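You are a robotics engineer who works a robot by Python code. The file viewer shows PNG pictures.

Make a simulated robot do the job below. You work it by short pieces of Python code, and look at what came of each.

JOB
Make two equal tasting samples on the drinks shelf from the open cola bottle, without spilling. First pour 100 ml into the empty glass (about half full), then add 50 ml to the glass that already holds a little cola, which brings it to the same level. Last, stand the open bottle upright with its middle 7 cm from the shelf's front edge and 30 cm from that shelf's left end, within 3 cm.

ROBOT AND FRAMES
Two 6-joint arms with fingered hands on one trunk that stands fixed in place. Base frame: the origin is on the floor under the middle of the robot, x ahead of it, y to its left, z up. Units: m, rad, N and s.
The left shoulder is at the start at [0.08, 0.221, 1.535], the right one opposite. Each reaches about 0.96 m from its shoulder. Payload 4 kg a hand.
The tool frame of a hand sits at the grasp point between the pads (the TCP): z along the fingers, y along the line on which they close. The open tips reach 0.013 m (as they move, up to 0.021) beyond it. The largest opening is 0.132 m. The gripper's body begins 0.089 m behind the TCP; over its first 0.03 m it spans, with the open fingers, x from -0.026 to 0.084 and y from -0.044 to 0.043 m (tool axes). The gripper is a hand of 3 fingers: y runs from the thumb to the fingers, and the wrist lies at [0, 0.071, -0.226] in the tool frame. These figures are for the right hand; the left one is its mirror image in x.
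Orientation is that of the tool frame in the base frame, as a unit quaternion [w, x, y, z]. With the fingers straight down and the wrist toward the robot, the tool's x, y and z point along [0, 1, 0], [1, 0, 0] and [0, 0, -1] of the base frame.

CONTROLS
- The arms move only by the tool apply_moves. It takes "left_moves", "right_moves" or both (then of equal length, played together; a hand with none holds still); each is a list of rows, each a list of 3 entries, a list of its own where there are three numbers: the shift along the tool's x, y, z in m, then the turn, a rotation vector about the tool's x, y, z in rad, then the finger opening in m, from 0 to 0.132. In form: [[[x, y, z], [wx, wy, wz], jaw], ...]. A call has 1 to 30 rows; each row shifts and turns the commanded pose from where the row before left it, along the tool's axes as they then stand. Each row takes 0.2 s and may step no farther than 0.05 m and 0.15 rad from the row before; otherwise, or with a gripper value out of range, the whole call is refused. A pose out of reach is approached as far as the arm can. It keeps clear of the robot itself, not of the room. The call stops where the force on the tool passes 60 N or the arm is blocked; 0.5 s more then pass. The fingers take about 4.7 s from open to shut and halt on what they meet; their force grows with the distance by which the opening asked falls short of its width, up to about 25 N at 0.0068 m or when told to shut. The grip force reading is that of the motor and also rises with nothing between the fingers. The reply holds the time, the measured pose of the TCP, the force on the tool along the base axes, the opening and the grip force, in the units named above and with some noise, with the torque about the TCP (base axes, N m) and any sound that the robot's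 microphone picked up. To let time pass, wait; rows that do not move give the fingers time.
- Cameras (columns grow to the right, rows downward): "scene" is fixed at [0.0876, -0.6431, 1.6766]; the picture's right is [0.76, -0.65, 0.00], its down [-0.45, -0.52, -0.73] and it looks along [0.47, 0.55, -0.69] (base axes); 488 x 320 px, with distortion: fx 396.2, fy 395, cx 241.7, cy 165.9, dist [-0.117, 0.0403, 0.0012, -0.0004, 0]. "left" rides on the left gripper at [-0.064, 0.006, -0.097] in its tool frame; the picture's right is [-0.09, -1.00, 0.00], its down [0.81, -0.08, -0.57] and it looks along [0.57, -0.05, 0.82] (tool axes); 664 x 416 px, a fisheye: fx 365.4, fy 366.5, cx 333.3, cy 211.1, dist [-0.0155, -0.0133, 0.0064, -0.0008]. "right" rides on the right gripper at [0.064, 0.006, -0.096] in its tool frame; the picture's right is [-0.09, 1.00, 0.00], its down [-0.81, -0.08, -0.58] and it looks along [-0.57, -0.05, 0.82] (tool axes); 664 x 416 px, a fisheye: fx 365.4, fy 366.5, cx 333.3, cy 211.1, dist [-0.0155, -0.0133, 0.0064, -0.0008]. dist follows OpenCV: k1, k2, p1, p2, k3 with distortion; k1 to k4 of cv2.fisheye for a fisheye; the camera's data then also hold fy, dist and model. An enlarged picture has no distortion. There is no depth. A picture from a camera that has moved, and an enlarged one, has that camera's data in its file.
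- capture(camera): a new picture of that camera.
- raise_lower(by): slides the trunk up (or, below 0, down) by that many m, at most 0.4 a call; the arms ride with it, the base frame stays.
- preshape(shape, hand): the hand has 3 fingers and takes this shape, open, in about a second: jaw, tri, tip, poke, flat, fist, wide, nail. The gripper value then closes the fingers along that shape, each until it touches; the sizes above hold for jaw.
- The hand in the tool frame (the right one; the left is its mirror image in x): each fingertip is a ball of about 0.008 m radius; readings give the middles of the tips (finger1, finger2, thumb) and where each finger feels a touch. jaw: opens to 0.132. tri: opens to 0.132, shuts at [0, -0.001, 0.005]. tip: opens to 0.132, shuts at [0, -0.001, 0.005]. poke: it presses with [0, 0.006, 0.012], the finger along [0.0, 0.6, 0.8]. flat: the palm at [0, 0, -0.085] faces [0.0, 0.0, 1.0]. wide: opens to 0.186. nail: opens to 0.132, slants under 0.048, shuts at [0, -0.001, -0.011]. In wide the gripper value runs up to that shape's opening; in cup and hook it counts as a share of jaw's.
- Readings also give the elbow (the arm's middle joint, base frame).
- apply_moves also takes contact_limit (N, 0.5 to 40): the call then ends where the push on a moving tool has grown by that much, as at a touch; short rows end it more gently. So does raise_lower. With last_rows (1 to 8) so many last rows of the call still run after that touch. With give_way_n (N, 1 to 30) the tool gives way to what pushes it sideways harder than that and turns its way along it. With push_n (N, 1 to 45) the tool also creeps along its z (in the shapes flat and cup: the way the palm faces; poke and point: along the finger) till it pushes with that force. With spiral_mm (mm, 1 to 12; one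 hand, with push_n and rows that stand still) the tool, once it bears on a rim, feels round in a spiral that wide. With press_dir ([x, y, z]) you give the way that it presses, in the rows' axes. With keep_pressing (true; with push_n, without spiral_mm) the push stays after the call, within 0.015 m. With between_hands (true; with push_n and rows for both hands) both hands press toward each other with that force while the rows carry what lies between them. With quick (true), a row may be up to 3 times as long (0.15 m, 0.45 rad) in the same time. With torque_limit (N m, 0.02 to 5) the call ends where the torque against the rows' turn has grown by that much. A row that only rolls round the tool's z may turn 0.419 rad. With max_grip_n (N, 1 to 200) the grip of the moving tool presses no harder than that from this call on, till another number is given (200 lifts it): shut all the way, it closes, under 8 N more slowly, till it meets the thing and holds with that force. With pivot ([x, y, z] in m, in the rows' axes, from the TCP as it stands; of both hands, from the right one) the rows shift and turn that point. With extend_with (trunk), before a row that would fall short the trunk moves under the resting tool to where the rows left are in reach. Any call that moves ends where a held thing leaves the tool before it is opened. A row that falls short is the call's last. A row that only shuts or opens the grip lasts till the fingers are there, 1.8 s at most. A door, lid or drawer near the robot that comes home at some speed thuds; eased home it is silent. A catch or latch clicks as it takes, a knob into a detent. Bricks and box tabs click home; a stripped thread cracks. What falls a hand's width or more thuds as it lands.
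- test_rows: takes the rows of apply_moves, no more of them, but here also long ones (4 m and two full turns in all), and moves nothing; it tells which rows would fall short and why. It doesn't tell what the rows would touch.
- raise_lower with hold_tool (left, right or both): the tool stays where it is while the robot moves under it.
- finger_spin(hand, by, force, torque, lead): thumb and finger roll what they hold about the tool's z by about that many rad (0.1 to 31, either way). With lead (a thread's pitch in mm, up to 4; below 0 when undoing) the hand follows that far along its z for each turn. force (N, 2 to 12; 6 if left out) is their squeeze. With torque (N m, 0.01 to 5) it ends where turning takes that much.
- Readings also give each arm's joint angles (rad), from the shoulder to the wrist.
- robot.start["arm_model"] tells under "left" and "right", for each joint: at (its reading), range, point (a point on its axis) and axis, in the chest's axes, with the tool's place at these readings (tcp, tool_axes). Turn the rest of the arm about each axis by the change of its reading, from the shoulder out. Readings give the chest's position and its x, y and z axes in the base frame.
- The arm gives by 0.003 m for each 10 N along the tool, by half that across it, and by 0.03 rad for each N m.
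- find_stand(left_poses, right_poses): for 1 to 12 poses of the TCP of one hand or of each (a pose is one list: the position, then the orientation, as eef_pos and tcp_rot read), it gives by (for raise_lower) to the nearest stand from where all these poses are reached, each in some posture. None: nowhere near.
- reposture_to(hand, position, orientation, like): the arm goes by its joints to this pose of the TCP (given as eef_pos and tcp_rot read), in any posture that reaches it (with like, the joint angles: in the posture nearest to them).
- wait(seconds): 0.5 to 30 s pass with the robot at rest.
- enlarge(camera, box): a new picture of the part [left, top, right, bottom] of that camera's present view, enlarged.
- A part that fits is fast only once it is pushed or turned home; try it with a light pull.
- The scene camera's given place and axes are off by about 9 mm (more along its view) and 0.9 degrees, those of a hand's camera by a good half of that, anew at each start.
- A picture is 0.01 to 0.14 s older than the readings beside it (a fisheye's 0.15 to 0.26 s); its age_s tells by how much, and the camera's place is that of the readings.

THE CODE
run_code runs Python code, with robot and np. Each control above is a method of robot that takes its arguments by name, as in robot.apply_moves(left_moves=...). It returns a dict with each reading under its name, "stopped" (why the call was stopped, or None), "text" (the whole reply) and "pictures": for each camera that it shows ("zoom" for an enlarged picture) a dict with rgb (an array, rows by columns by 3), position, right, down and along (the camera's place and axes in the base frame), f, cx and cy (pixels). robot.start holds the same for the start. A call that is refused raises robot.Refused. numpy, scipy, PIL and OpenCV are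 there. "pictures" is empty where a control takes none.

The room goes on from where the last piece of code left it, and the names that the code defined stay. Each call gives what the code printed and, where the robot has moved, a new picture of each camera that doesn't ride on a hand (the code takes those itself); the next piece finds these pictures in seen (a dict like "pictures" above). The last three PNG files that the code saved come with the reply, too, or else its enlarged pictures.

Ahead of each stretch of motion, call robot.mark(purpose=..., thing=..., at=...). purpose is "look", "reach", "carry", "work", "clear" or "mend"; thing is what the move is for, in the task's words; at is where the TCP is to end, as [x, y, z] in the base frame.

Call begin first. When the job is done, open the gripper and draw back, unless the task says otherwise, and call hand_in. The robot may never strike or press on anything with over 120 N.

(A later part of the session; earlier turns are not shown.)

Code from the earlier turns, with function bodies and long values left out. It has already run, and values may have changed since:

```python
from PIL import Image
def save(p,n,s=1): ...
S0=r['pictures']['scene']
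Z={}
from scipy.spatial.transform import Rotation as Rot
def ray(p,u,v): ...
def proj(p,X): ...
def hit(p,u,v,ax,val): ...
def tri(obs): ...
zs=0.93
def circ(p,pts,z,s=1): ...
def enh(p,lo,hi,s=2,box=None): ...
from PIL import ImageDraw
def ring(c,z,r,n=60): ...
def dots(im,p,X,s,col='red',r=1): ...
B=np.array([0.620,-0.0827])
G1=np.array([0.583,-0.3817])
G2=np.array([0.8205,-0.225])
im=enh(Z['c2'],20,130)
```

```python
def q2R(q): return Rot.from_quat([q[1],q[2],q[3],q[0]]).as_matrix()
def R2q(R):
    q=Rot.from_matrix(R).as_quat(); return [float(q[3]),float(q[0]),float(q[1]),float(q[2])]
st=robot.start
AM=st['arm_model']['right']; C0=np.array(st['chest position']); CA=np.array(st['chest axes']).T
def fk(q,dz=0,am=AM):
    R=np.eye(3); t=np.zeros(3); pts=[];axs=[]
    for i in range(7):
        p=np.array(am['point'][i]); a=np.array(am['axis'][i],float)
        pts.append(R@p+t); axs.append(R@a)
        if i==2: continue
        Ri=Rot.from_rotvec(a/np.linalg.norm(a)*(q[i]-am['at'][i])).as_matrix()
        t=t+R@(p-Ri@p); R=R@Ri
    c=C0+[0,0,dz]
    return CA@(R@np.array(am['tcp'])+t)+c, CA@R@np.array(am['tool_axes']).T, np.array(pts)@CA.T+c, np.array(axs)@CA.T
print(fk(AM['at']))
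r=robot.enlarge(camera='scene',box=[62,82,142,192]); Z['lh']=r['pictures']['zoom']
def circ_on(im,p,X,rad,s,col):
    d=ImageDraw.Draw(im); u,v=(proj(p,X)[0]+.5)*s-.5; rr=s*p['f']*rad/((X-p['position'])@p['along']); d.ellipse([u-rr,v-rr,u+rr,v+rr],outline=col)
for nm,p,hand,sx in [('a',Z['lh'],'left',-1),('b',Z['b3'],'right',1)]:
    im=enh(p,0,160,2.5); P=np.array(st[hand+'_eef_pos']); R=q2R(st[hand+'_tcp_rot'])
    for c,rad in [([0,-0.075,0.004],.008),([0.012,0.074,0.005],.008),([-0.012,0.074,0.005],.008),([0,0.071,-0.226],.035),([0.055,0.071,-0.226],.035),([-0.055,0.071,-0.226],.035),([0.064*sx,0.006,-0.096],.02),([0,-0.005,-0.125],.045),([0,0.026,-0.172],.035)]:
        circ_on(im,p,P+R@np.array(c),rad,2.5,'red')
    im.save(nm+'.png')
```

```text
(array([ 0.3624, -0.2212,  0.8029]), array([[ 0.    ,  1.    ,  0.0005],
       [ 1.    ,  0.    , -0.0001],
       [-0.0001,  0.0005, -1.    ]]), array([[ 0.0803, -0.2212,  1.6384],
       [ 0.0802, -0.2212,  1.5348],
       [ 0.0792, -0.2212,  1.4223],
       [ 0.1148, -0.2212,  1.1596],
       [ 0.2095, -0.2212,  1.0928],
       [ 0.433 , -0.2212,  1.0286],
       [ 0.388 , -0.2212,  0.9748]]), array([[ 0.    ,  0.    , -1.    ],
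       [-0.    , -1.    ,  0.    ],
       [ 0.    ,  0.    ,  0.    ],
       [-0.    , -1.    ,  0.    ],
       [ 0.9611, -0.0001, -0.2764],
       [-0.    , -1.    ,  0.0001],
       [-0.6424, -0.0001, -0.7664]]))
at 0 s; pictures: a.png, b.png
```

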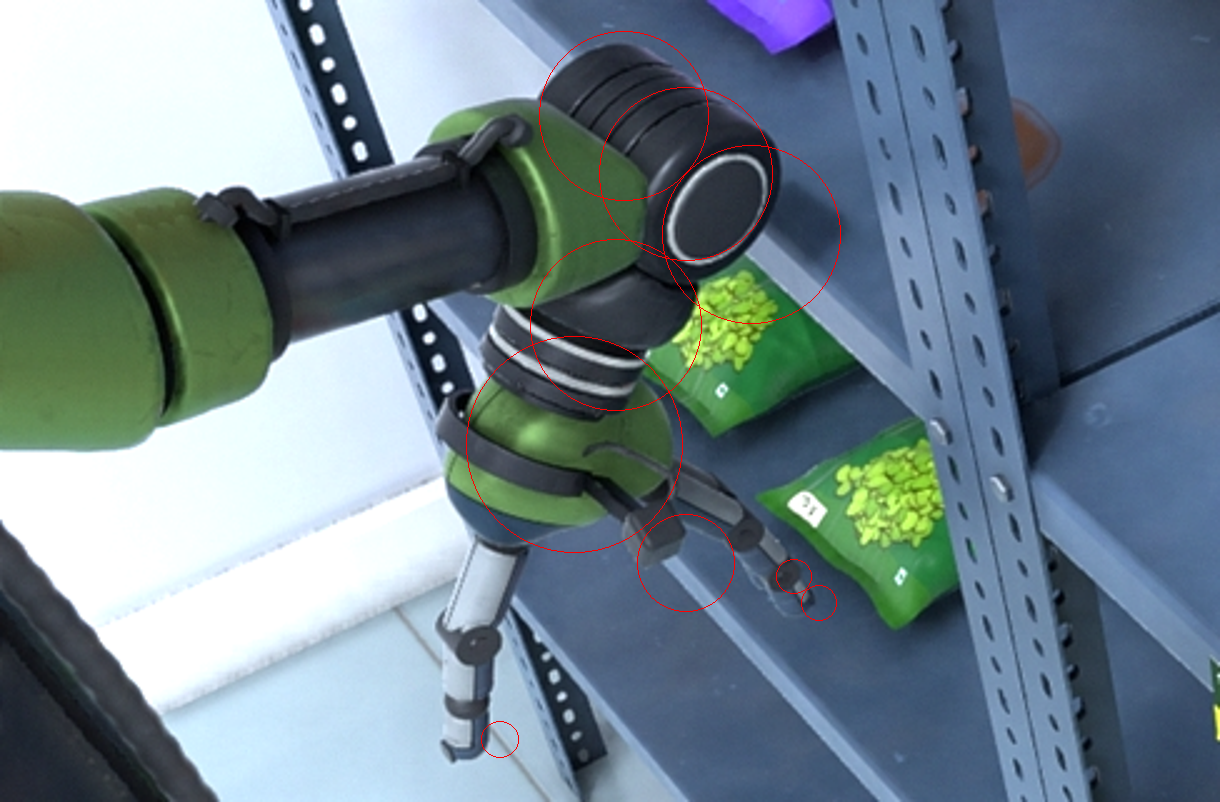

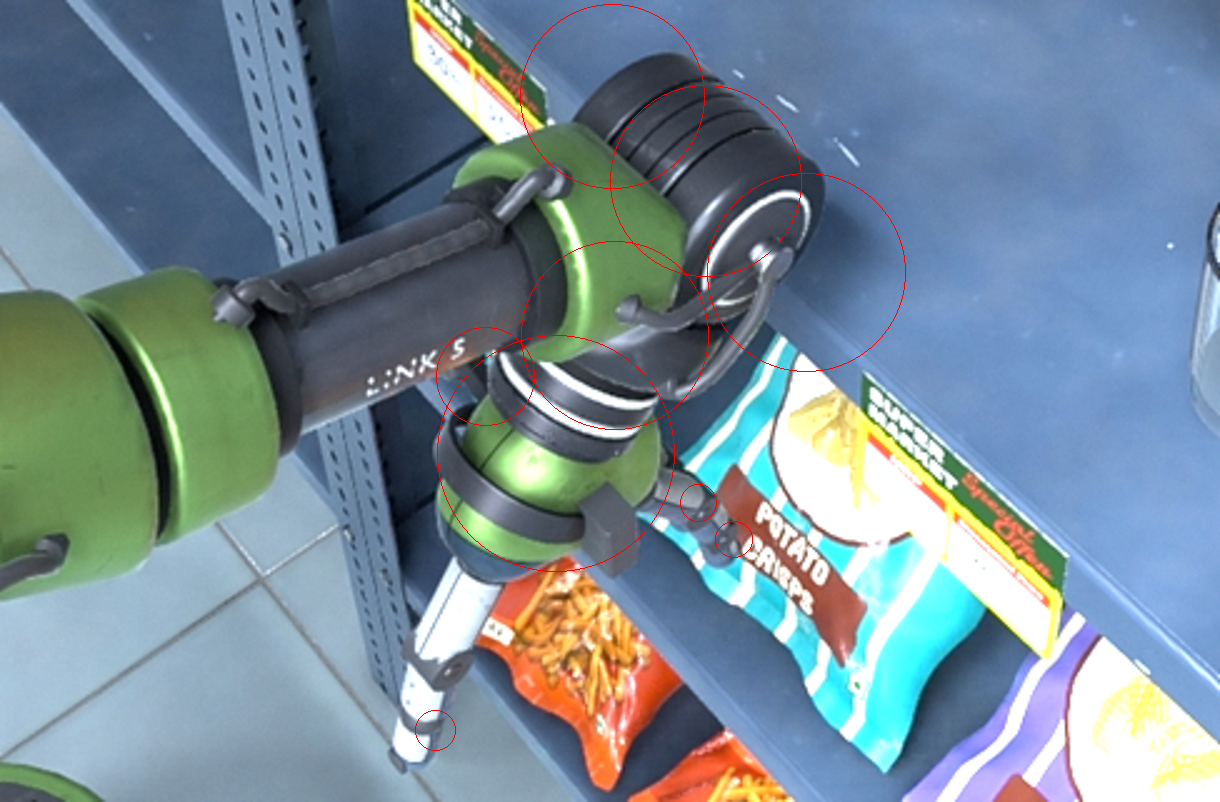

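```python
from scipy.optimize import least_squares
D=np.deg2rad
RNG=np.array(AM['range']); IDX=[0,1,3,4,5,6]
def ik(P,R,q0,dz):
    def f(x):
        q=np.zeros(7); q[IDX]=x; p,r,_,_=fk(q,dz)
        return np.r_[p-P,0.2*Rot.from_matrix(r@R.T).as_rotvec()]
    x0=np.clip(np.array(q0)[IDX],RNG[IDX,0]+1e-4,RNG[IDX,1]-1e-4)
    s=least_squares(f,x0,bounds=(RNG[IDX,0],RNG[IDX,1])); q=np.zeros(7); q[IDX]=s.x
    return q,np.linalg.norm(s.fun)
def rv(a,ang): a=np.array(a,float); return Rot.from_rotvec(a/np.linalg.norm(a)*ang).as_matrix()
def Rgrasp(yaw,phi):  # camera below, fingers left, thumb right
    R0_=np.array([[0,0,-1],[0,1,0],[1,0,0.]]).T
    return rv([0,0,1],D(yaw))@rv([0,1,0],D(phi))@R0_
W=dict(zs=0.93,xf=0.476,G1=G1,G2=G2,bs=[np.array([0.616,0.047]),np.array([0.743,0.07]),np.array([0.753,-0.057])],cart=([0.683,-0.48],[0.85,-0.310]),top=0.36)
def sd_box(p,lo,hi):
    lo=np.array(lo);hi=np.array(hi); d=np.maximum(lo-p,p-hi); return np.linalg.norm(np.maximum(d,0))+min(d.max(),0)
def sd_cyl(p,c,r,z0,z1):
    d=np.array([np.linalg.norm(p[:2]-c)-r,max(z0-p[2],p[2]-z1)]); return np.linalg.norm(np.maximum(d,0))+min(d.max(),0)
def obst(p):
    z=W['zs'];xf=W['xf']
    o={'shelf':sd_box(p,[xf-0.004,-1,z-0.09],[1,1.1,z]),'upper':sd_box(p,[xf,-1,z+W['top']],[1,1.1,z+0.4]),'tag':sd_box(p,[xf-0.004,-0.75,z+0.31],[xf,-0.56,z+0.4]),
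       'post':sd_box(p,[xf-0.005,0.16,0],[xf+0.04,0.26,2]),'G1':sd_cyl(p,W['G1'],0.036,z,z+0.09),'G2':sd_cyl(p,W['G2'],0.036,z,z+0.09),
       'cart':sd_box(p,list(W['cart'][0])+[z],list(W['cart'][1])+[z+0.103])}
    for i,b in enumerate(W['bs']): o['b%d'%(i+1)]=min(sd_cyl(p,b,0.0275,z,z+0.125),sd_cyl(p,b,0.02,z,z+0.17))
    return o
def hand_sph(op):
    h=op/2+0.008
    L=[('cam',[0.066,0.006,-0.102],.019),('body',[0,-0.003,-0.125],.045),('box',[-0.05,0,-0.125],.016),('fl',[0,0.026,-0.172],.035),('wr',[0,0.071,-0.226],.052),
       ('th',[0,-h,0.004],.01),('th',[0,-h-0.008,-0.022],.011),('th',[0,-h*0.6-0.024,-0.05],.013),('th',[0,-0.04,-0.08],.013)]
    for sx in(-.012,.012): L+=[('f',[sx,h,0.004],.01),('f',[sx,h+0.008,-0.022],.011),('f',[sx,h*0.6+0.024,-0.05],.013),('f',[sx,0.04,-0.08],.013)]
    return L
GR=dict(phi=8,h=0.09,dep=0.008)
def bottle_tool():
    ph=D(GR['phi']); ax=np.array([-np.cos(ph),0,-np.sin(ph)]); c=np.array([0,0,-GR['dep']]); return c-ax*GR['h'],ax
BH=0.165
def clear(P,R,q,dz,op=0.055,bottle=True,n=4):
    S=[(nm,P+R@np.array(c),r) for nm,c,r in hand_sph(op)]
    _,_,pts,_=fk(q,dz)
    for t in np.linspace(0,0.85,6): S.append(('fore',pts[4]*(1-t)+pts[5]*t,0.045 if t<0.3 else 0.035))
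    S.append(('elb',pts[3],0.07))
    if bottle:
        b0,ax=bottle_tool()
        for h,r in [(0.02,.028),(0.04,.0275),(0.06,.0275),(0.08,.0275),(0.1,.0275),(0.115,.025),(0.13,.02),(0.15,.0174),(0.16,.0135)]: S.append(('B%.2f'%h,P+R@(b0+ax*h),r))
    best={}
    for nm,c,r in S:
        for k,v in obst(c).items():
            if k not in best or v-r<best[k][0]: best[k]=(v-r,nm)
    return ' '.join('%s-%s:%.0f'%(k,v[1],v[0]*1000) for k,v in sorted(best.items(),key=lambda x:x[1][0])[:n])
def Rpour(az,tilt,el):
    d=np.array([np.cos(D(az)),np.sin(D(az)),0]); k=np.cross([0,0,1],d)
    return rv(k,D(tilt))@Rgrasp(az+90-el,GR['phi']),d
def pour_pose(G,az,tilt,el,back,hgt):
    R,d=Rpour(az,tilt,el); b0,ax=bottle_tool(); t=D(tilt)
    lip=np.r_[G,W['zs']+hgt]-d*back
    mouth=lip-0.013*(d*np.cos(t)-np.array([0,0,1])*np.sin(t))
    return mouth-R@(b0+ax*BH),R
dz=-0.2
q=np.array([0,-0.3,0,2.0,-1,-0.8,0])
for yaw in (0,15,30):
    R=Rgrasp(yaw,GR['phi']); P=np.r_[B,zs]-R@bottle_tool()[0]
    q,e=ik(P,R,q,dz); print('grasp',yaw,P,q.round(2),round(e,4),clear(P,R,q,dz,0.09,False))
for az,el in [(-90,0),(-70,10),(-60,20),(-45,20)]:
  for tilt in (55,70,82):
    P,R=pour_pose(G1,az,tilt,el,0.012,0.112); q,e=ik(P,R,q,dz); print('G1',az,el,tilt,P,q.round(2),round(e,4),clear(P,R,q,dz))
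for az,el in [(-45,15),(-40,20),(-35,20),(-35,25),(-30,25)]:
  for tilt in (70,88):
    P,R=pour_pose(G2,az,tilt,el,0.012,0.112); q,e=ik(P,R,q,dz); print('G2',az,el,tilt,P,q.round(2),round(e,4),clear(P,R,q,dz))
```

```text
grasp 0 [ 0.6279 -0.0827  1.0189] [-0.57  0.04  0.    1.9  -1.36 -1.34 -0.5 ] 0.0 shelf-cam:19 b1-f:31 b3-f:85 b2-f:111
grasp 15 [ 0.6277 -0.0806  1.0189] [-0.45 -0.06  0.    2.01 -1.17 -1.   -0.63] 0.0 shelf-cam:19 b1-f:38 b3-th:93 b2-f:120
grasp 30 [ 0.6269 -0.0787  1.0189] [-0.28 -0.1   0.    2.06 -0.8  -0.67 -0.93] 0.0 shelf-cam:19 b1-f:40 b3-th:79 b2-f:133
G1 -90 0 55 [ 0.5909 -0.2999  1.009 ] [ 0.22 -0.17  0.    2.23 -0.12 -1.12 -0.64] 0.0 G1-B0.13:-3 shelf-B0.02:11 cart-B0.10:73 G2-B0.02:174
G1 -90 0 70 [ 0.5909 -0.2937  1.0282] [ 0.26 -0.14  0.    2.26  0.09 -1.25 -0.55] 0.0 G1-B0.13:6 shelf-th:45 cart-B0.10:73 upper-wr:162
G1 -90 0 82 [ 0.5909 -0.2925  1.0443] [ 0.31 -0.11  0.    2.27  0.26 -1.34 -0.46] 0.0 G1-B0.13:12 shelf-th:57 cart-B0.10:74 upper-wr:151
G1 -70 10 55 [ 0.5626 -0.3029  1.0079] [ 0.41 -0.12  0.    2.27  0.19 -1.36 -1.07] 0.0 G1-B0.13:-3 shelf-B0.02:11 cart-B0.15:94 upper-wr:161
G1 -70 10 70 [ 0.5604 -0.2968  1.0269] [ 0.46 -0.04  0.    2.28  0.36 -1.6  -0.93] 0.0 G1-B0.13:6 shelf-B0.02:47 cart-B0.15:94 upper-wr:136
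G1 -70 10 82 [ 0.5599 -0.2954  1.0429] [ 0.51  0.02  0.    2.26  0.51 -1.76 -0.8 ] 0.0 G1-B0.13:12 shelf-th:64 cart-B0.15:94 upper-wr:120
G1 -60 20 55 [ 0.5493 -0.3085  1.0068] [ 0.44 -0.05  0.    2.3   0.17 -1.57 -1.18] 0.0 G1-B0.13:-3 shelf-B0.02:11 cart-B0.15:99 upper-wr:136
G1 -60 20 70 [ 0.5459 -0.3026  1.0256] [ 0.49  0.06  0.    2.27  0.33 -1.85 -1.05] 0.0 G1-B0.13:6 shelf-B0.02:47 cart-B0.16:99 upper-wr:104
G1 -60 20 82 [ 0.545  -0.3011  1.0416] [ 0.53  0.14  0.    2.22  0.49 -2.01 -0.92] 0.0033 G1-B0.13:12 shelf-th:67 upper-wr:82 cart-B0.16:98
G1 -45 20 55 [ 0.5315 -0.3197  1.0068] [ 0.6   0.02  0.    2.21  0.42 -1.66 -1.5 ] 0.0 G1-B0.13:-3 shelf-B0.02:11 cart-B0.16:104 upper-wr:136
G1 -45 20 70 [ 0.5267 -0.3149  1.0256] [ 0.61  0.14  0.    2.17  0.51 -1.94 -1.33] 0.0 G1-B0.13:6 shelf-B0.02:47 upper-wr:100 cart-B0.16:103
G1 -45 20 82 [ 0.5255 -0.3136  1.0416] [ 0.63  0.17  0.    2.12  0.63 -2.01 -1.21] 0.0208 G1-B0.13:12 shelf-th:67 upper-wr:74 tag-wr:86
G2 -45 15 70 [ 0.7642 -0.1579  1.0263] [ 0.12  0.52  0.    1.54  0.34 -1.52 -1.06] 0.0 G2-B0.13:6 b3-B0.02:17 cart-body:23 shelf-B0.02:47
G2 -45 15 88 [ 0.7634 -0.157   1.0503] [ 0.17  0.62  0.    1.43  0.54 -1.72 -0.91] 0.0 G2-B0.13:16 b3-B0.02:16 cart-body:28 upper-wr:60
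G2 -40 20 70 [ 0.7586 -0.1633  1.0256] [ 0.13  0.56  0.    1.52  0.32 -1.61 -1.13] 0.0 G2-B0.13:6 cart-body:21 b3-B0.02:30 shelf-B0.02:47
G2 -40 20 88 [ 0.7575 -0.1625  1.0496] [ 0.17  0.68  0.    1.37  0.5  -1.82 -0.99] 0.0 G2-B0.13:16 cart-body:29 b3-B0.02:30 upper-wr:44
G2 -35 20 70 [ 0.7535 -0.169   1.0256] [ 0.16  0.58  0.    1.48  0.37 -1.63 -1.23] 0.0 G2-B0.13:6 cart-body:11 b3-B0.02:43 shelf-B0.02:47
G2 -35 20 88 [ 0.7523 -0.1682  1.0496] [ 0.19  0.72  0.    1.31  0.52 -1.84 -1.09] 0.0 G2-B0.13:16 cart-body:22 b3-B0.02:44 upper-wr:44
G2 -35 25 70 [ 0.7535 -0.1693  1.025 ] [ 0.14  0.6   0.    1.49  0.28 -1.69 -1.2 ] 0.0 G2-B0.13:6 cart-body:21 b3-B0.02:43 shelf-B0.02:47
G2 -35 25 88 [ 0.7522 -0.1684  1.049 ] [ 0.17  0.74  0.    1.3   0.45 -1.9  -1.08] 0.0 G2-B0.13:16 upper-wr:29 cart-body:32 b3-B0.02:44
G2 -30 25 70 [ 0.7489 -0.1754  1.025 ] [ 0.16  0.63  0.    1.45  0.32 -1.7  -1.3 ] 0.0 G2-B0.13:6 cart-body:13 shelf-B0.02:47 upper-wr:53
G2 -30 25 88 [ 0.7475 -0.1746  1.049 ] [ 0.19  0.78  0.    1.24  0.46 -1.91 -1.18] 0.0 G2-B0.13:16 cart-body:27 upper-wr:29 b3-B0.04:57
at 0 s; pictures: none, as the robot has not moved
```

```python
prof=np.array([[0,.019],[.004,.0235],[.015,.026],[.03,.0262],[.05,.0232],[.063,.026],[.087,.0265],[.105,.026],[.125,.0217],[.138,.0168],[.147,.0125],[.165,.0125]])
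def vol_left(tilt,prof=prof):
    h=np.linspace(0,prof[-1,0],600); r=np.interp(h,*prof.T); t=D(tilt)
    # liquid where h*cos t - u*sin t < H cos t - rl sin t  -> u > u0
    u0=((h-prof[-1,0])*np.cos(t)+prof[-1,1]*np.sin(t))/np.sin(t); s=np.clip(u0/r,-1,1)
    return np.trapezoid(r*r*(np.arccos(s)-s*np.sqrt(1-s*s)),h)*1e6
h=np.linspace(0,.139,300); print('V0',np.trapezoid(np.pi*np.interp(h,*prof.T)**2,h)*1e6)
print([(t,round(vol_left(t))) for t in list(range(40,70,5))+list(range(70,92,2))])
for dz in (0,-0.08,-0.12,-0.16):
    q=np.array([0,0.3,0,1.5,0.3,-1.2,-1])
    for tilt in (70,86):
        P,R=pour_pose(G2,-41,tilt,20,0.012,0.114); q,e=ik(P,R,q,dz); print(dz,'G2',tilt,q.round(2),round(e,4),clear(P,R,q,dz))
    for tilt in (55,80):
        P,R=pour_pose(G1,-80,tilt,10,0.012,0.125); q,e=ik(P,R,q,dz); print(dz,'G1',tilt,q.round(2),round(e,4),clear(P,R,q,dz))
    R=Rgrasp(5,GR['phi']); P=np.r_[B,zs]-R@bottle_tool()[0]
    q,e=ik(P,R,q,dz); print('grasp',q.round(2),round(e,4))
```

```text
V0 264.93855566570807
[(40, 274), (45, 273), (50, 270), (55, 267), (60, 261), (65, 251), (70, 235), (72, 226), (74, 216), (76, 202), (78, 184), (80, 163), (82, 141), (84, 118), (86, 95), (88, 72), (90, 51)]
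0 G2 70 [ 0.13  0.48  0.    1.07  0.35 -1.09 -1.28] 0.0 G2-B0.13:8 cart-body:24 b3-B0.02:27 shelf-B0.02:49
0 G2 86 [ 0.16  0.59  0.    0.95  0.48 -1.32 -1.23] 0.0 G2-B0.13:16 b3-B0.02:27 cart-body:31 upper-wr:44
0 G1 55 [ 0.27 -0.22  0.    1.81 -0.06 -0.77 -0.77] 0.0 G1-B0.12:5 shelf-B0.02:24 cart-B0.10:85 upper-wr:144
0 G1 80 [ 0.39 -0.18  0.    1.88  0.36 -1.11 -0.82] 0.0 G1-B0.12:23 shelf-th:74 cart-B0.10:89 upper-wr:110
grasp [-0.54  0.02  0.    1.33 -1.55 -1.14  0.1 ] 0.0
-0.08 G2 70 [ 0.13  0.47  0.    1.31  0.32 -1.32 -1.2 ] 0.0 G2-B0.13:8 cart-body:24 b3-B0.02:27 shelf-B0.02:49
-0.08 G2 86 [ 0.16  0.58  0.    1.19  0.46 -1.53 -1.12] 0.0 G2-B0.13:16 b3-B0.02:27 cart-body:31 upper-wr:44
-0.08 G1 55 [ 0.27 -0.22  0.    2.04 -0.05 -1.01 -0.79] 0.0 G1-B0.12:5 shelf-B0.02:24 cart-B0.10:85 upper-wr:144
-0.08 G1 80 [ 0.39 -0.15  0.    2.08  0.33 -1.33 -0.73] 0.0 G1-B0.12:23 shelf-th:74 cart-B0.10:89 upper-wr:110
grasp [-0.54 -0.03  0.    1.62 -1.44 -1.16 -0.17] 0.0
-0.12 G2 70 [ 0.13  0.49  0.    1.4   0.31 -1.42 -1.17] 0.0 G2-B0.13:8 cart-body:24 b3-B0.02:27 shelf-B0.02:49
-0.12 G2 86 [ 0.16  0.6   0.    1.28  0.46 -1.62 -1.07] 0.0 G2-B0.13:16 b3-B0.02:27 cart-body:31 upper-wr:44
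-0.12 G1 55 [ 0.27 -0.2   0.    2.14 -0.05 -1.13 -0.79] 0.0 G1-B0.12:5 shelf-B0.02:24 cart-B0.10:85 upper-wr:144
-0.12 G1 80 [ 0.39 -0.11  0.    2.17  0.32 -1.45 -0.69] 0.0 G1-B0.12:23 shelf-th:74 cart-B0.10:89 upper-wr:110
grasp [-0.54 -0.03  0.    1.74 -1.39 -1.18 -0.29] 0.0
-0.16 G2 70 [ 0.13  0.52  0.    1.47  0.31 -1.52 -1.13] 0.0 G2-B0.13:8 cart-body:24 b3-B0.02:27 shelf-B0.02:49
-0.16 G2 86 [ 0.16  0.63  0.    1.35  0.46 -1.71 -1.03] 0.0 G2-B0.13:16 b3-B0.02:27 cart-body:31 upper-wr:44
-0.16 G1 55 [ 0.27 -0.16  0.    2.23 -0.04 -1.25 -0.8 ] 0.0 G1-B0.12:5 shelf-B0.02:24 cart-B0.10:85 upper-wr:144
-0.16 G1 80 [ 0.39 -0.06  0.    2.25  0.32 -1.57 -0.65] 0.0 G1-B0.12:23 shelf-th:74 cart-B0.10:89 upper-wr:110
grasp [-0.54 -0.02  0.    1.85 -1.35 -1.2  -0.41] 0.0
at 0 s; pictures: none, as the robot has not moved
```

```python
from scipy.spatial.transform import Slerp
def sm(t): t=np.clip(t,0,1); return t*t*(3-2*t)
def slerp(Ra,Rb,t): return Ra@Rot.from_rotvec(Rot.from_matrix(Ra.T@Rb).as_rotvec()*t).as_matrix()
CMD=dict(P=np.array(st['right_eef_pos']),R=q2R(st['right_tcp_rot']),op=0.132,q=np.array(st['right_joint angles']))
def rows_of(path):
    P,R=CMD['P'],CMD['R']; rows=[]
    for p,r,op in path:
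        rows.append([(R.T@(p-P)).tolist(),Rot.from_matrix(R.T@r).as_rotvec().tolist(),float(op)]); P,R=p,r
    return rows
def check(path,bottle=False,step=1,test=True):
    q=CMD['q']; rows=rows_of(path)
    for i,(p,r,op) in enumerate(path):
        q,e=ik(p,r,q,0)
        if i%step==0 or i==len(path)-1: print(i,p.round(3),'%.3f %.3f'%(np.linalg.norm(rows[i][0]),np.linalg.norm(rows[i][1])),q[IDX].round(2),round(e,4),clear(p,r,q,0,max(op,0.055),bottle))
    if test: print(robot.test_rows(right_moves=rows[:30])['text'])
LOG=[]
def go(path,quiet=False,**kw):
    r=robot.apply_moves(right_moves=rows_of(path),**kw); LOG.append(r)
    CMD.update(P=path[-1][0],R=path[-1][1],op=path[-1][2],q=np.array(r['right_joint angles']))
    if not quiet:
        print('t',r['time'],'stopped',r['stopped'],'pos',r['right_eef_pos'],'err mm',((np.array(r['right_eef_pos'])-CMD['P'])*1000).round(1),'rot err deg',np.rad2deg(Rot.from_matrix(q2R(r['right_tcp_rot'])@CMD['R'].T).as_rotvec()).round(2),'F',r['right_force'],'T',r['right_torque'],'open',r['right_opening'],'grip',r['right_grip_force'])
    return r
WR=np.array([0,0.071,-0.226])
RA=Rgrasp(6,27); PA=np.array([0.475,-0.105,1.03])
w0=CMD['P']+CMD['R']@WR; w3=PA+RA@WR; w1=np.array([0.35,-0.22,1.08]); w2=np.array([0.25,-0.15,1.15])
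path=[]; N=18
for i in range(1,N+1):
    t=0.5*i/N+0.5*sm(i/N); w=(1-t)**3*w0+3*t*(1-t)**2*w1+3*t*t*(1-t)*w2+t**3*w3
    R=slerp(CMD['R'],RA,t**1.25); path.append((w-R@WR,R,0.132+(0.10-0.132)*t))
check(path)
```

```text
0 [ 0.358 -0.225  0.806] 0.008 0.026 [-0.   -0.03  1.34 -0.02 -1.99 -0.02] 0.0 shelf-f:23 G1-wr:137 upper-wr:210 cart-wr:220
1 [ 0.353 -0.231  0.811] 0.009 0.046 [-0.   -0.07  1.4  -0.06 -1.99 -0.05] 0.0 shelf-f:28 G1-wr:146 upper-wr:206 cart-wr:230
2 [ 0.348 -0.238  0.818] 0.011 0.064 [-0.01 -0.11  1.46 -0.11 -1.98 -0.08] 0.0 shelf-f:34 G1-wr:157 upper-wr:201 cart-wr:243
3 [ 0.345 -0.245  0.826] 0.012 0.080 [-0.02 -0.15  1.53 -0.18 -1.96 -0.13] 0.0 shelf-f:39 G1-wr:171 upper-wr:197 cart-wr:258
4 [ 0.343 -0.253  0.835] 0.012 0.095 [-0.04 -0.2   1.6  -0.24 -1.94 -0.18] 0.0 shelf-f:44 G1-f:180 upper-wr:194 cart-f:270
5 [ 0.343 -0.259  0.846] 0.013 0.109 [-0.06 -0.25  1.67 -0.32 -1.9  -0.22] 0.0 shelf-f:48 G1-f:179 upper-wr:192 cart-f:271
6 [ 0.346 -0.263  0.86 ] 0.014 0.121 [-0.1  -0.29  1.74 -0.39 -1.85 -0.26] 0.0 shelf-f:50 G1-f:180 upper-wr:191 cart-f:272
7 [ 0.352 -0.264  0.875] 0.016 0.130 [-0.15 -0.33  1.81 -0.47 -1.8  -0.29] 0.0 shelf-f:49 G1-f:179 upper-wr:192 cart-f:271
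8 [ 0.36  -0.262  0.892] 0.019 0.138 [-0.2  -0.37  1.86 -0.54 -1.75 -0.31] 0.0 shelf-f:45 G1-f:180 upper-wr:194 cart-f:268
9 [ 0.371 -0.255  0.91 ] 0.022 0.143 [-0.27 -0.4   1.91 -0.62 -1.7  -0.32] 0.0 shelf-f:39 G1-f:184 upper-wr:197 cart-f:266
10 [ 0.385 -0.244  0.929] 0.026 0.145 [-0.34 -0.42  1.94 -0.71 -1.65 -0.33] 0.0 shelf-f:36 G1-f:192 upper-wr:200 cart-f:266
11 [ 0.399 -0.229  0.948] 0.028 0.144 [-0.42 -0.43  1.96 -0.79 -1.61 -0.33] 0.0 shelf-f:41 G1-th:185 upper-wr:203 b1-f:252
12 [ 0.414 -0.21   0.966] 0.030 0.141 [-0.49 -0.43  1.98 -0.87 -1.58 -0.34] 0.0 shelf-f:46 G1-th:173 upper-wr:206 b1-f:229
13 [ 0.429 -0.189  0.983] 0.031 0.134 [-0.56 -0.42  1.98 -0.96 -1.54 -0.34] 0.0 shelf-f:51 G1-th:166 b1-f:206 upper-box:207
14 [ 0.443 -0.166  0.999] 0.031 0.125 [-0.62 -0.41  1.97 -1.03 -1.5  -0.36] 0.0 shelf-th:58 G1-th:167 b1-f:183 upper-box:194
15 [ 0.456 -0.144  1.012] 0.029 0.112 [-0.66 -0.39  1.96 -1.1  -1.46 -0.37] 0.0 shelf-f:66 b1-f:162 G1-th:173 upper-box:182
16 [ 0.467 -0.123  1.022] 0.026 0.096 [-0.7  -0.37  1.94 -1.16 -1.42 -0.38] 0.0 shelf-f:72 b1-f:143 upper-box:173 G1-th:183
17 [ 0.475 -0.105  1.03 ] 0.021 0.077 [-0.72 -0.35  1.92 -1.21 -1.39 -0.39] 0.0 shelf-f:78 b1-f:129 upper-box:166 post-f:191
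every row is in reach
right fingertips at the last pose, as now bent (base frame): [[0.466, -0.031, 1.018], [0.477, -0.03, 1.039], [0.486, -0.179, 1.029]]
at 0 s; pictures: scene
```

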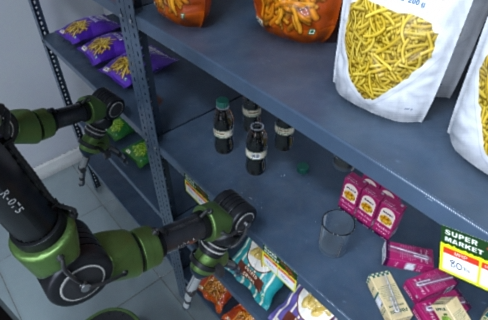

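```python
robot.mark(purpose='reach',thing='open cola bottle',at=[0.628,-0.082,1.02])
r=go(path); print(r['text'])
RA0=robot.capture(camera='right')['pictures']['right']; save(RA0,'r.png',2); stA=r
print({a:b for a,b in RA0.items() if a!='rgb'})
```

```text
t 4.8 stopped None pos [0.4761, -0.1062, 1.0294] err mm [ 1.1 -1.2 -0.6] rot err deg [-0.03 -0.15 -0.24] F [0.0, -0.7, -0.1] T [0.02, -0.02, -0.02] open 0.1022 grip 0.0
time: 4.8
left_eef_pos: [0.3469, 0.3191, 0.8012]
left_tcp_rot: [0.0, 0.707, 0.707, -0.001]
left_force: [0.1, -0.4, -0.2]
left_torque: [0.0, 0.03, 0.03]
left_opening: 0.1317
left_grip_force: 0.0
left_shape: jaw
left_fingertips: [[-0.0117, 0.0741, 0.0047], [0.0118, 0.0736, 0.0054], [0.0002, -0.0757, 0.0047]]
left_joint angles: [0.281, -0.014, 0.0, 1.302, -0.194, -1.962, -0.291]
left_elbow: [0.1122, 0.2294, 1.1574]
right_eef_pos: [0.4761, -0.1062, 1.0294]
right_tcp_rot: [0.523, -0.043, 0.851, 0.026]
right_force: [0.0, -0.7, -0.1]
right_torque: [0.02, -0.02, -0.02]
right_opening: 0.1022
right_grip_force: 0.0
right_shape: jaw
right_fingertips: [[0.0121, 0.0578, 0.006], [-0.0124, 0.0584, 0.0063], [0.0, -0.0588, 0.0056]]
right_joint angles: [-0.724, -0.353, 0.0, 1.925, -1.211, -1.389, -0.384]
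right_elbow: [0.0114, -0.2856, 1.17]
right joints allow a turn about the tool's z of: [4.014, -1.745]
trunk travel left (down, up): [-0.787, 0.053]
chest position: [0.0022, 0.0, 1.5347]
chest axes: [[1.0, 0.0, -0.0012], [0.0, 1.0, -0.0003], [0.0012, 0.0003, 1.0]]
{'position': array([ 0.3599, -0.1093,  1.0159]), 'right': array([-0.0601,  0.9948,  0.0813]), 'down': array([-0.1365, -0.089 ,  0.9867]), 'along': array([0.9888, 0.0481, 0.1411]), 'f': 365.4, 'cx': 333.3, 'cy': 211.1, 'fy': 366.5, 'dist': array([-0.0155, -0.0133,  0.0064, -0.0008]), 'model': 'fisheye', 'age_s': 0.232}
at 5 s; pictures: scene, r.png
```

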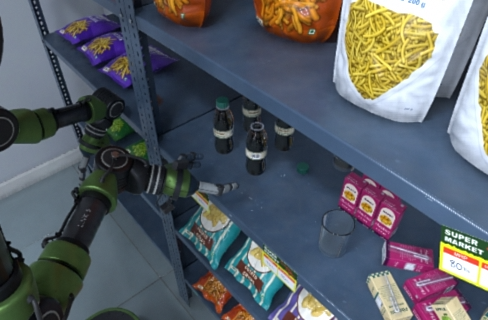

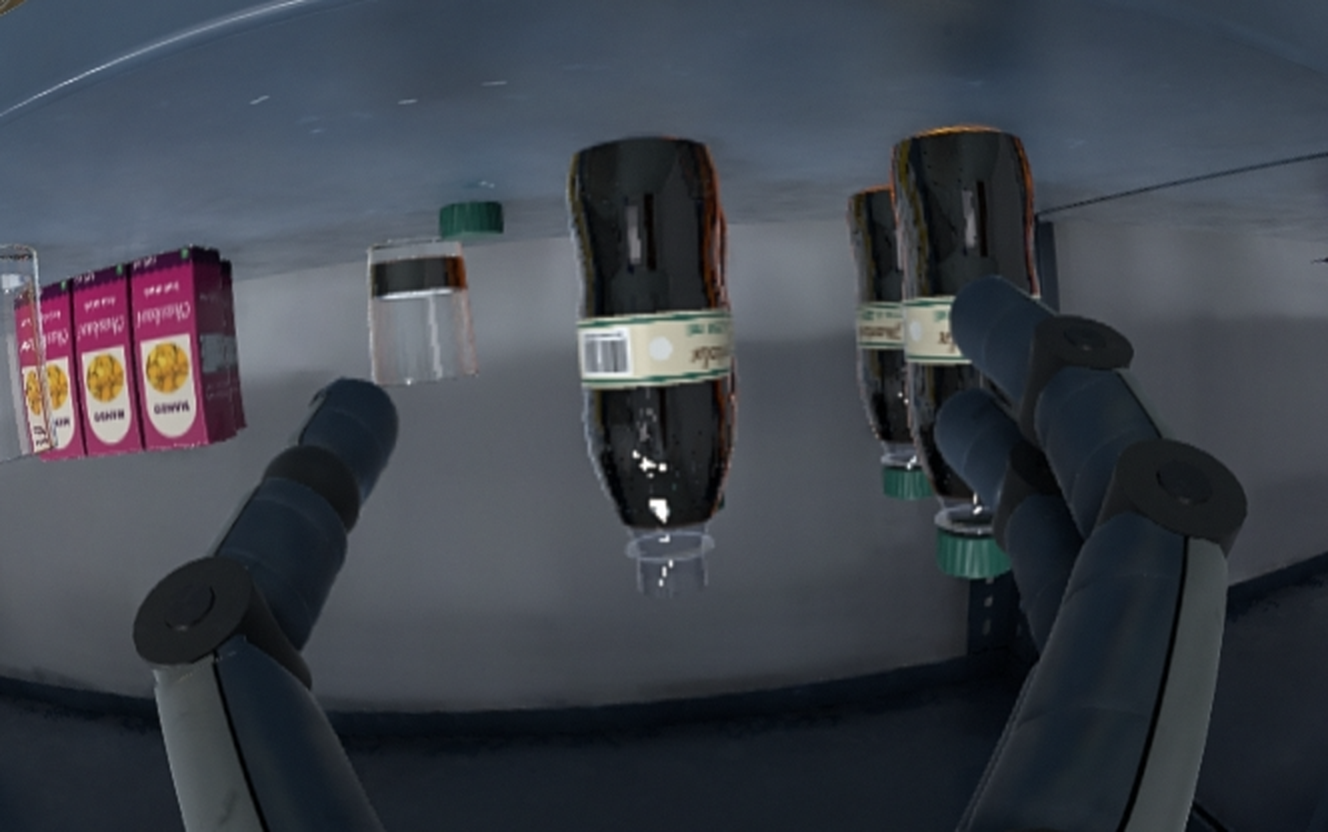

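```python
for n,b in dict(a=[270,60,380,310],b=[170,110,255,200],c=[0,110,130,240]).items():
    r=robot.enlarge(camera='right',box=b); Z[n+'4']=r['pictures']['zoom']; enh(Z[n+'4'],0,170,2).save(n+'.png')
    print(n,Z[n+'4']['rgb'].shape,{a:b for a,b in Z[n+'4'].items() if a!='rgb'})
```

```text
a (664, 664, 3) {'position': array([ 0.3599, -0.1093,  1.0159]), 'right': array([-0.0601,  0.9948,  0.0813]), 'down': array([-0.1365, -0.089 ,  0.9867]), 'along': array([0.9888, 0.0481, 0.1411]), 'f': 916.9, 'cx': 354.8, 'cy': 407.0, 'age_s': 0.232}
b (664, 664, 3) {'position': array([ 0.3599, -0.1093,  1.0159]), 'right': array([-0.0601,  0.9948,  0.0813]), 'down': array([-0.1365, -0.089 ,  0.9867]), 'along': array([0.9888, 0.0481, 0.1411]), 'f': 2385.6, 'cx': 1184.0, 'cy': 734.2, 'age_s': 0.232}
c (664, 664, 3) {'position': array([ 0.3599, -0.1093,  1.0159]), 'right': array([-0.0601,  0.9948,  0.0813]), 'down': array([-0.1365, -0.089 ,  0.9867]), 'along': array([0.9888, 0.0481, 0.1411]), 'f': 849.8, 'cx': 1197.6, 'cy': 463.4, 'age_s': 0.232}
at 5 s; pictures: a.png, b.png, c.png
```

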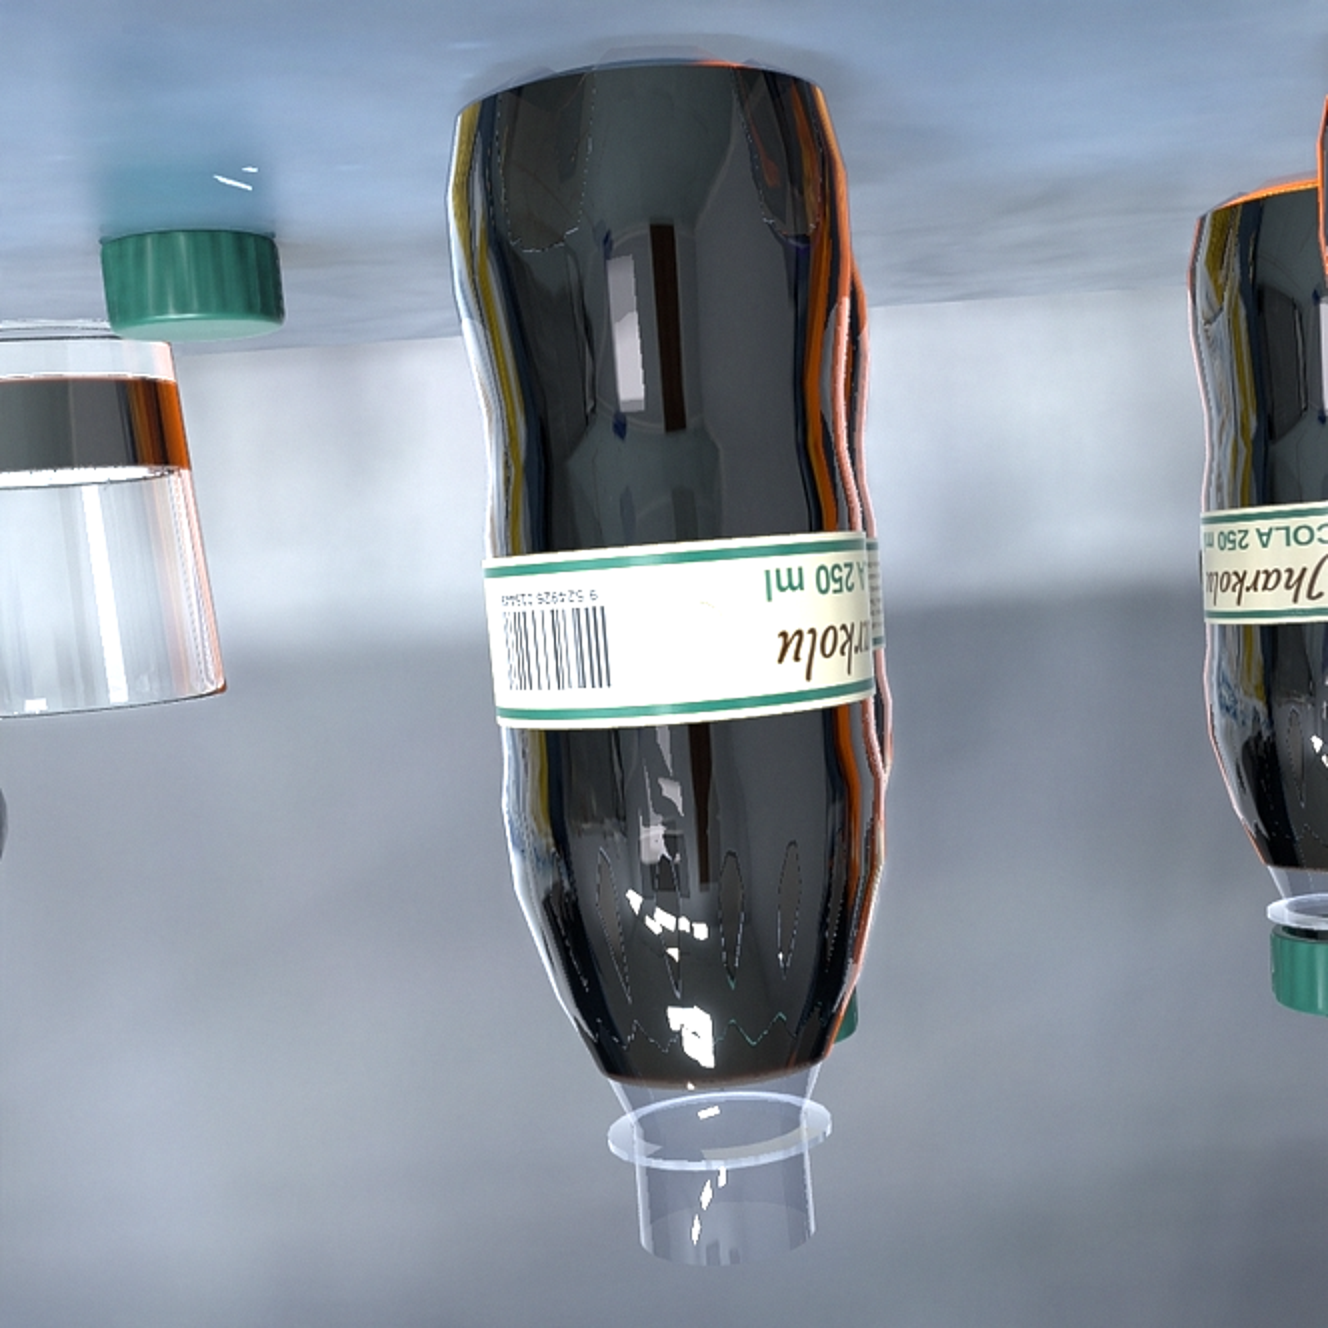

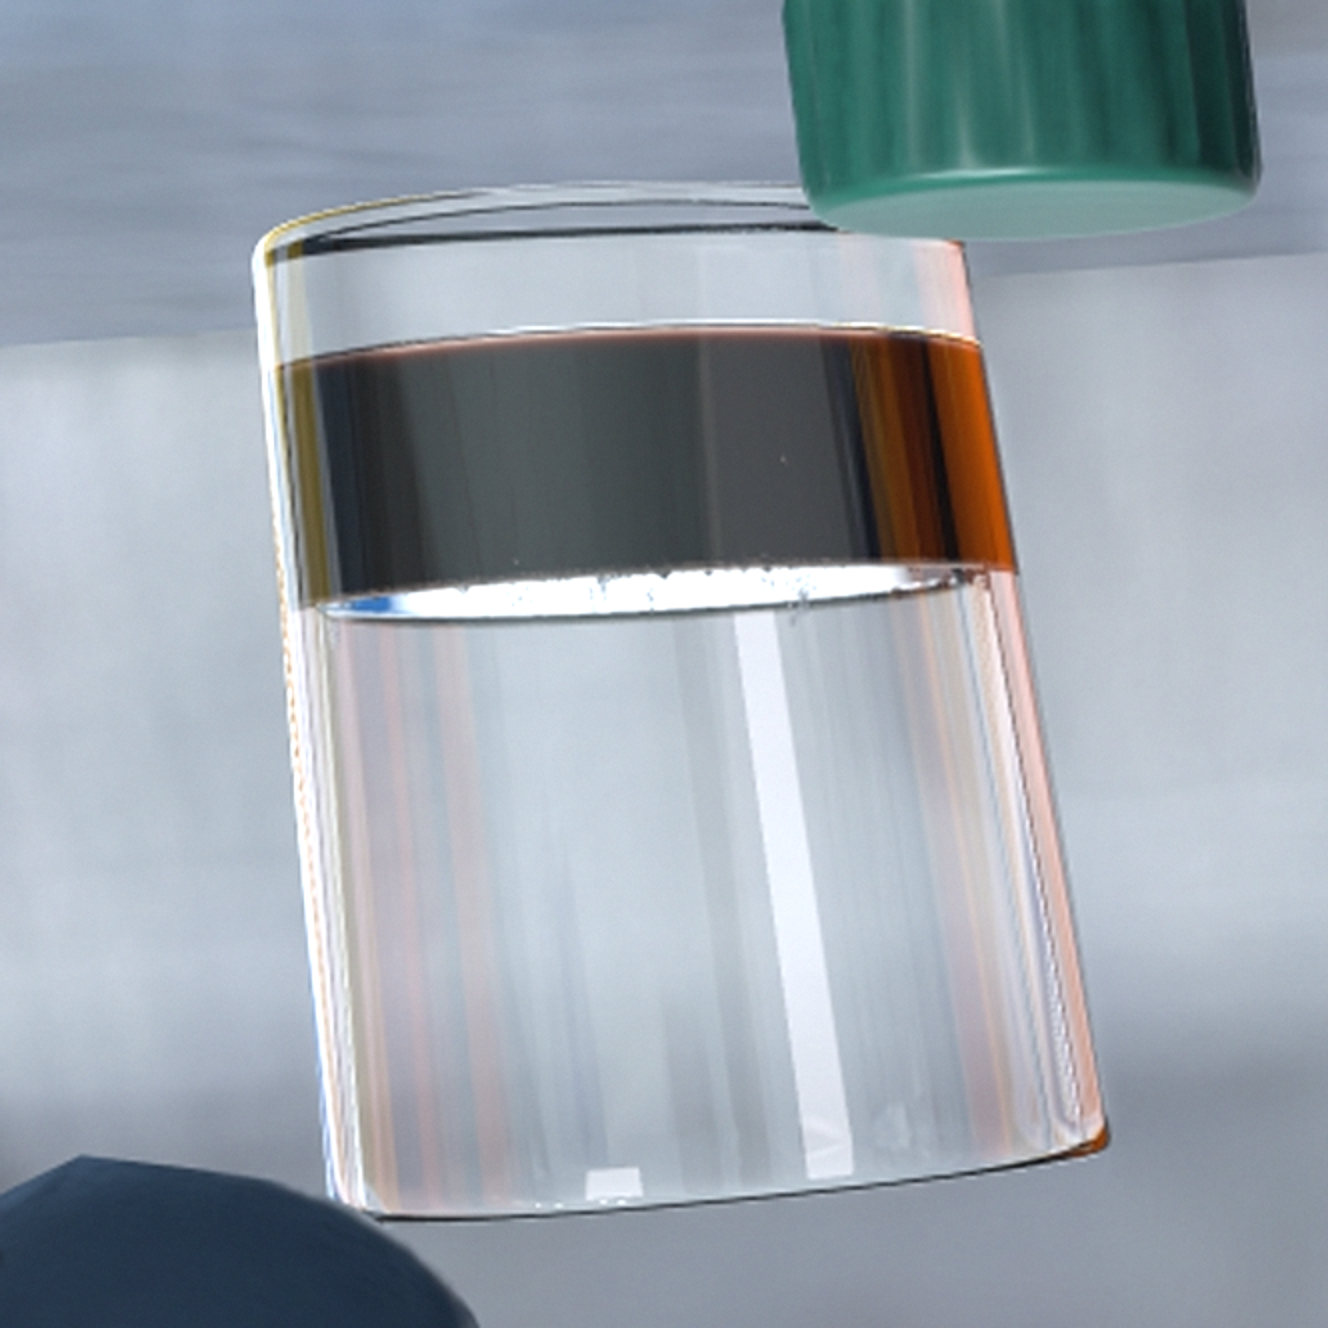

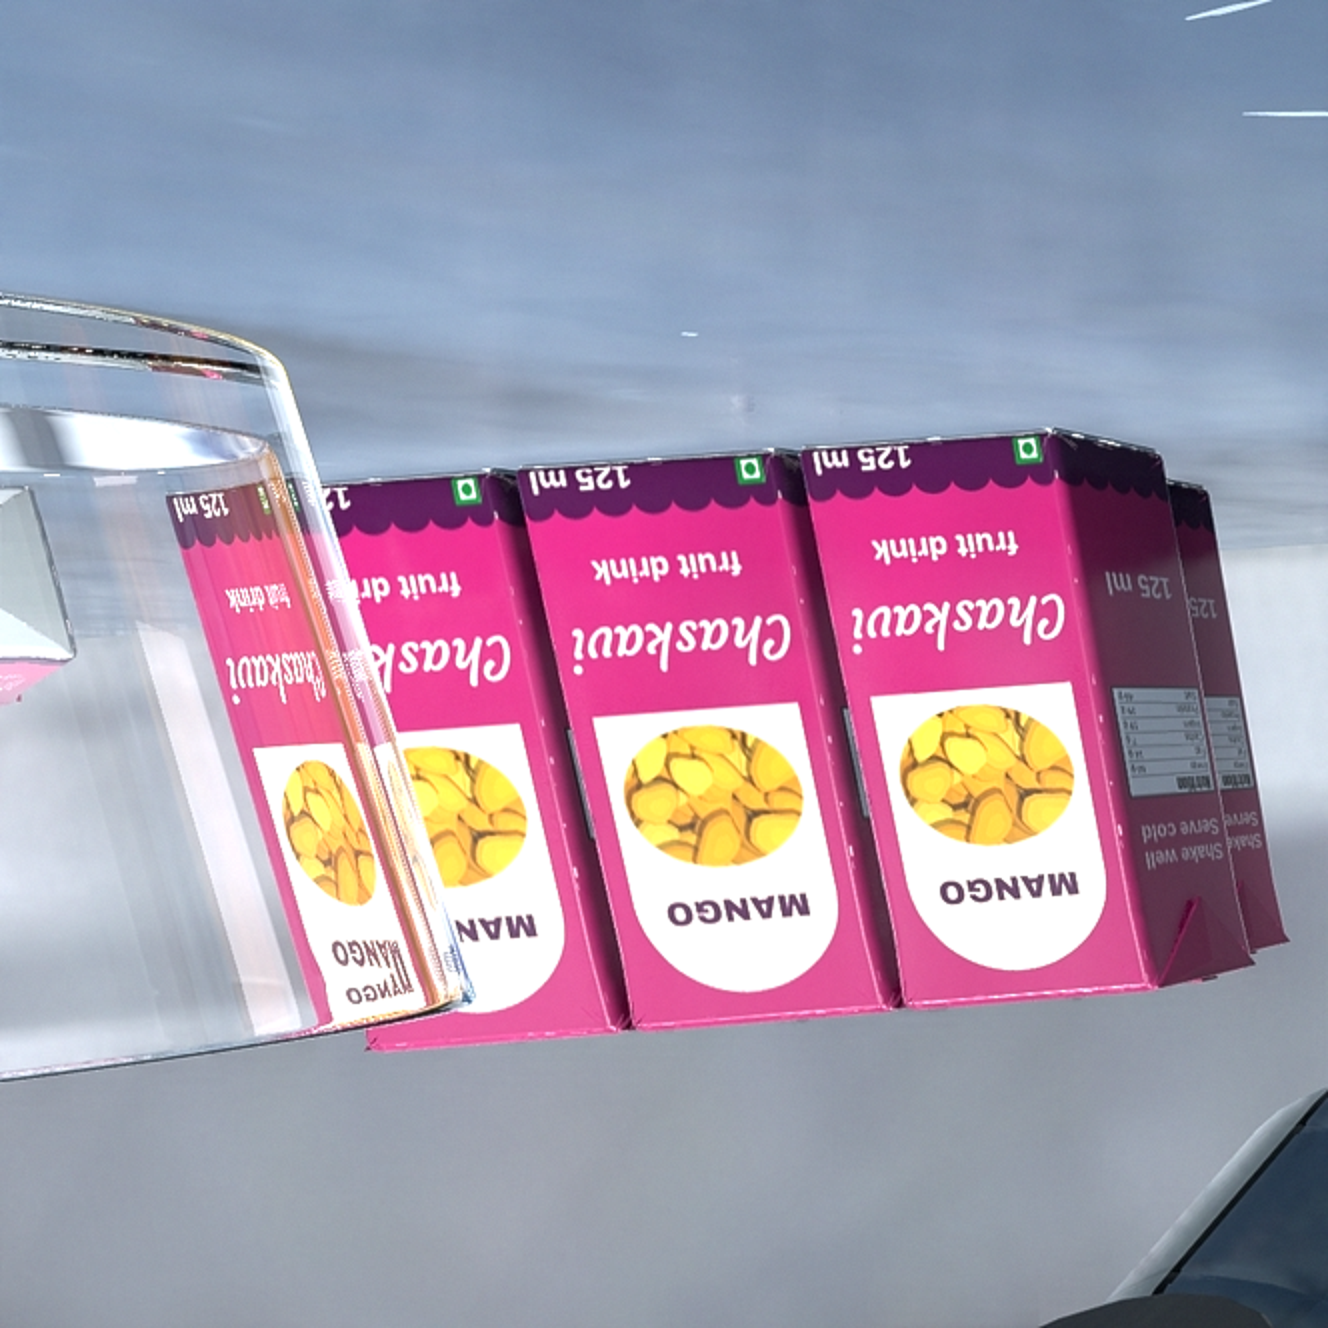

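```python
PA_=np.array(stA['right_eef_pos']); RA_=q2R(stA['right_tcp_rot']); tipsA=PA_+np.array(stA['right_fingertips'])@RA_.T
r=robot.enlarge(camera='scene',box=[165,145,250,202]); Z['a5']=r['pictures']['zoom']
r=robot.enlarge(camera='right',box=[130,170,220,260]); Z['b5']=r['pictures']['zoom']
r=robot.enlarge(camera='right',box=[445,125,575,255]); Z['c5']=r['pictures']['zoom']
for n,s in (('a',2.5),('b',1),('c',1)):
    im=enh(Z[n+'5'],0,140,s)
    for X in tipsA:
        p=Z[n+'5']; d=X-p['position']; d/=np.linalg.norm(d); e1=np.cross(d,[0,0,1]); e1/=np.linalg.norm(e1); e2=np.cross(d,e1); t=np.linspace(0,6.28,40)
        dots(im,p,X+0.008*(np.outer(np.cos(t),e1)+np.outer(np.sin(t),e2)),s,'red',1)
    im.save(n+'.png'); print(n,proj(Z[n+'5'],tipsA)*s)
```

```text
a [[ 529.5246  285.8737]
 [ 567.164   159.788 ]
 [1031.9167  560.0704]]
b [[2374.3019  -85.815 ]
 [2306.7081  292.9399]
 [ 296.4142  278.2629]]
c [[  219.3587   181.6325]
 [  176.7269   420.5152]
 [-1091.1759   411.2583]]
at 5 s; pictures: a.png, b.png, c.png
```

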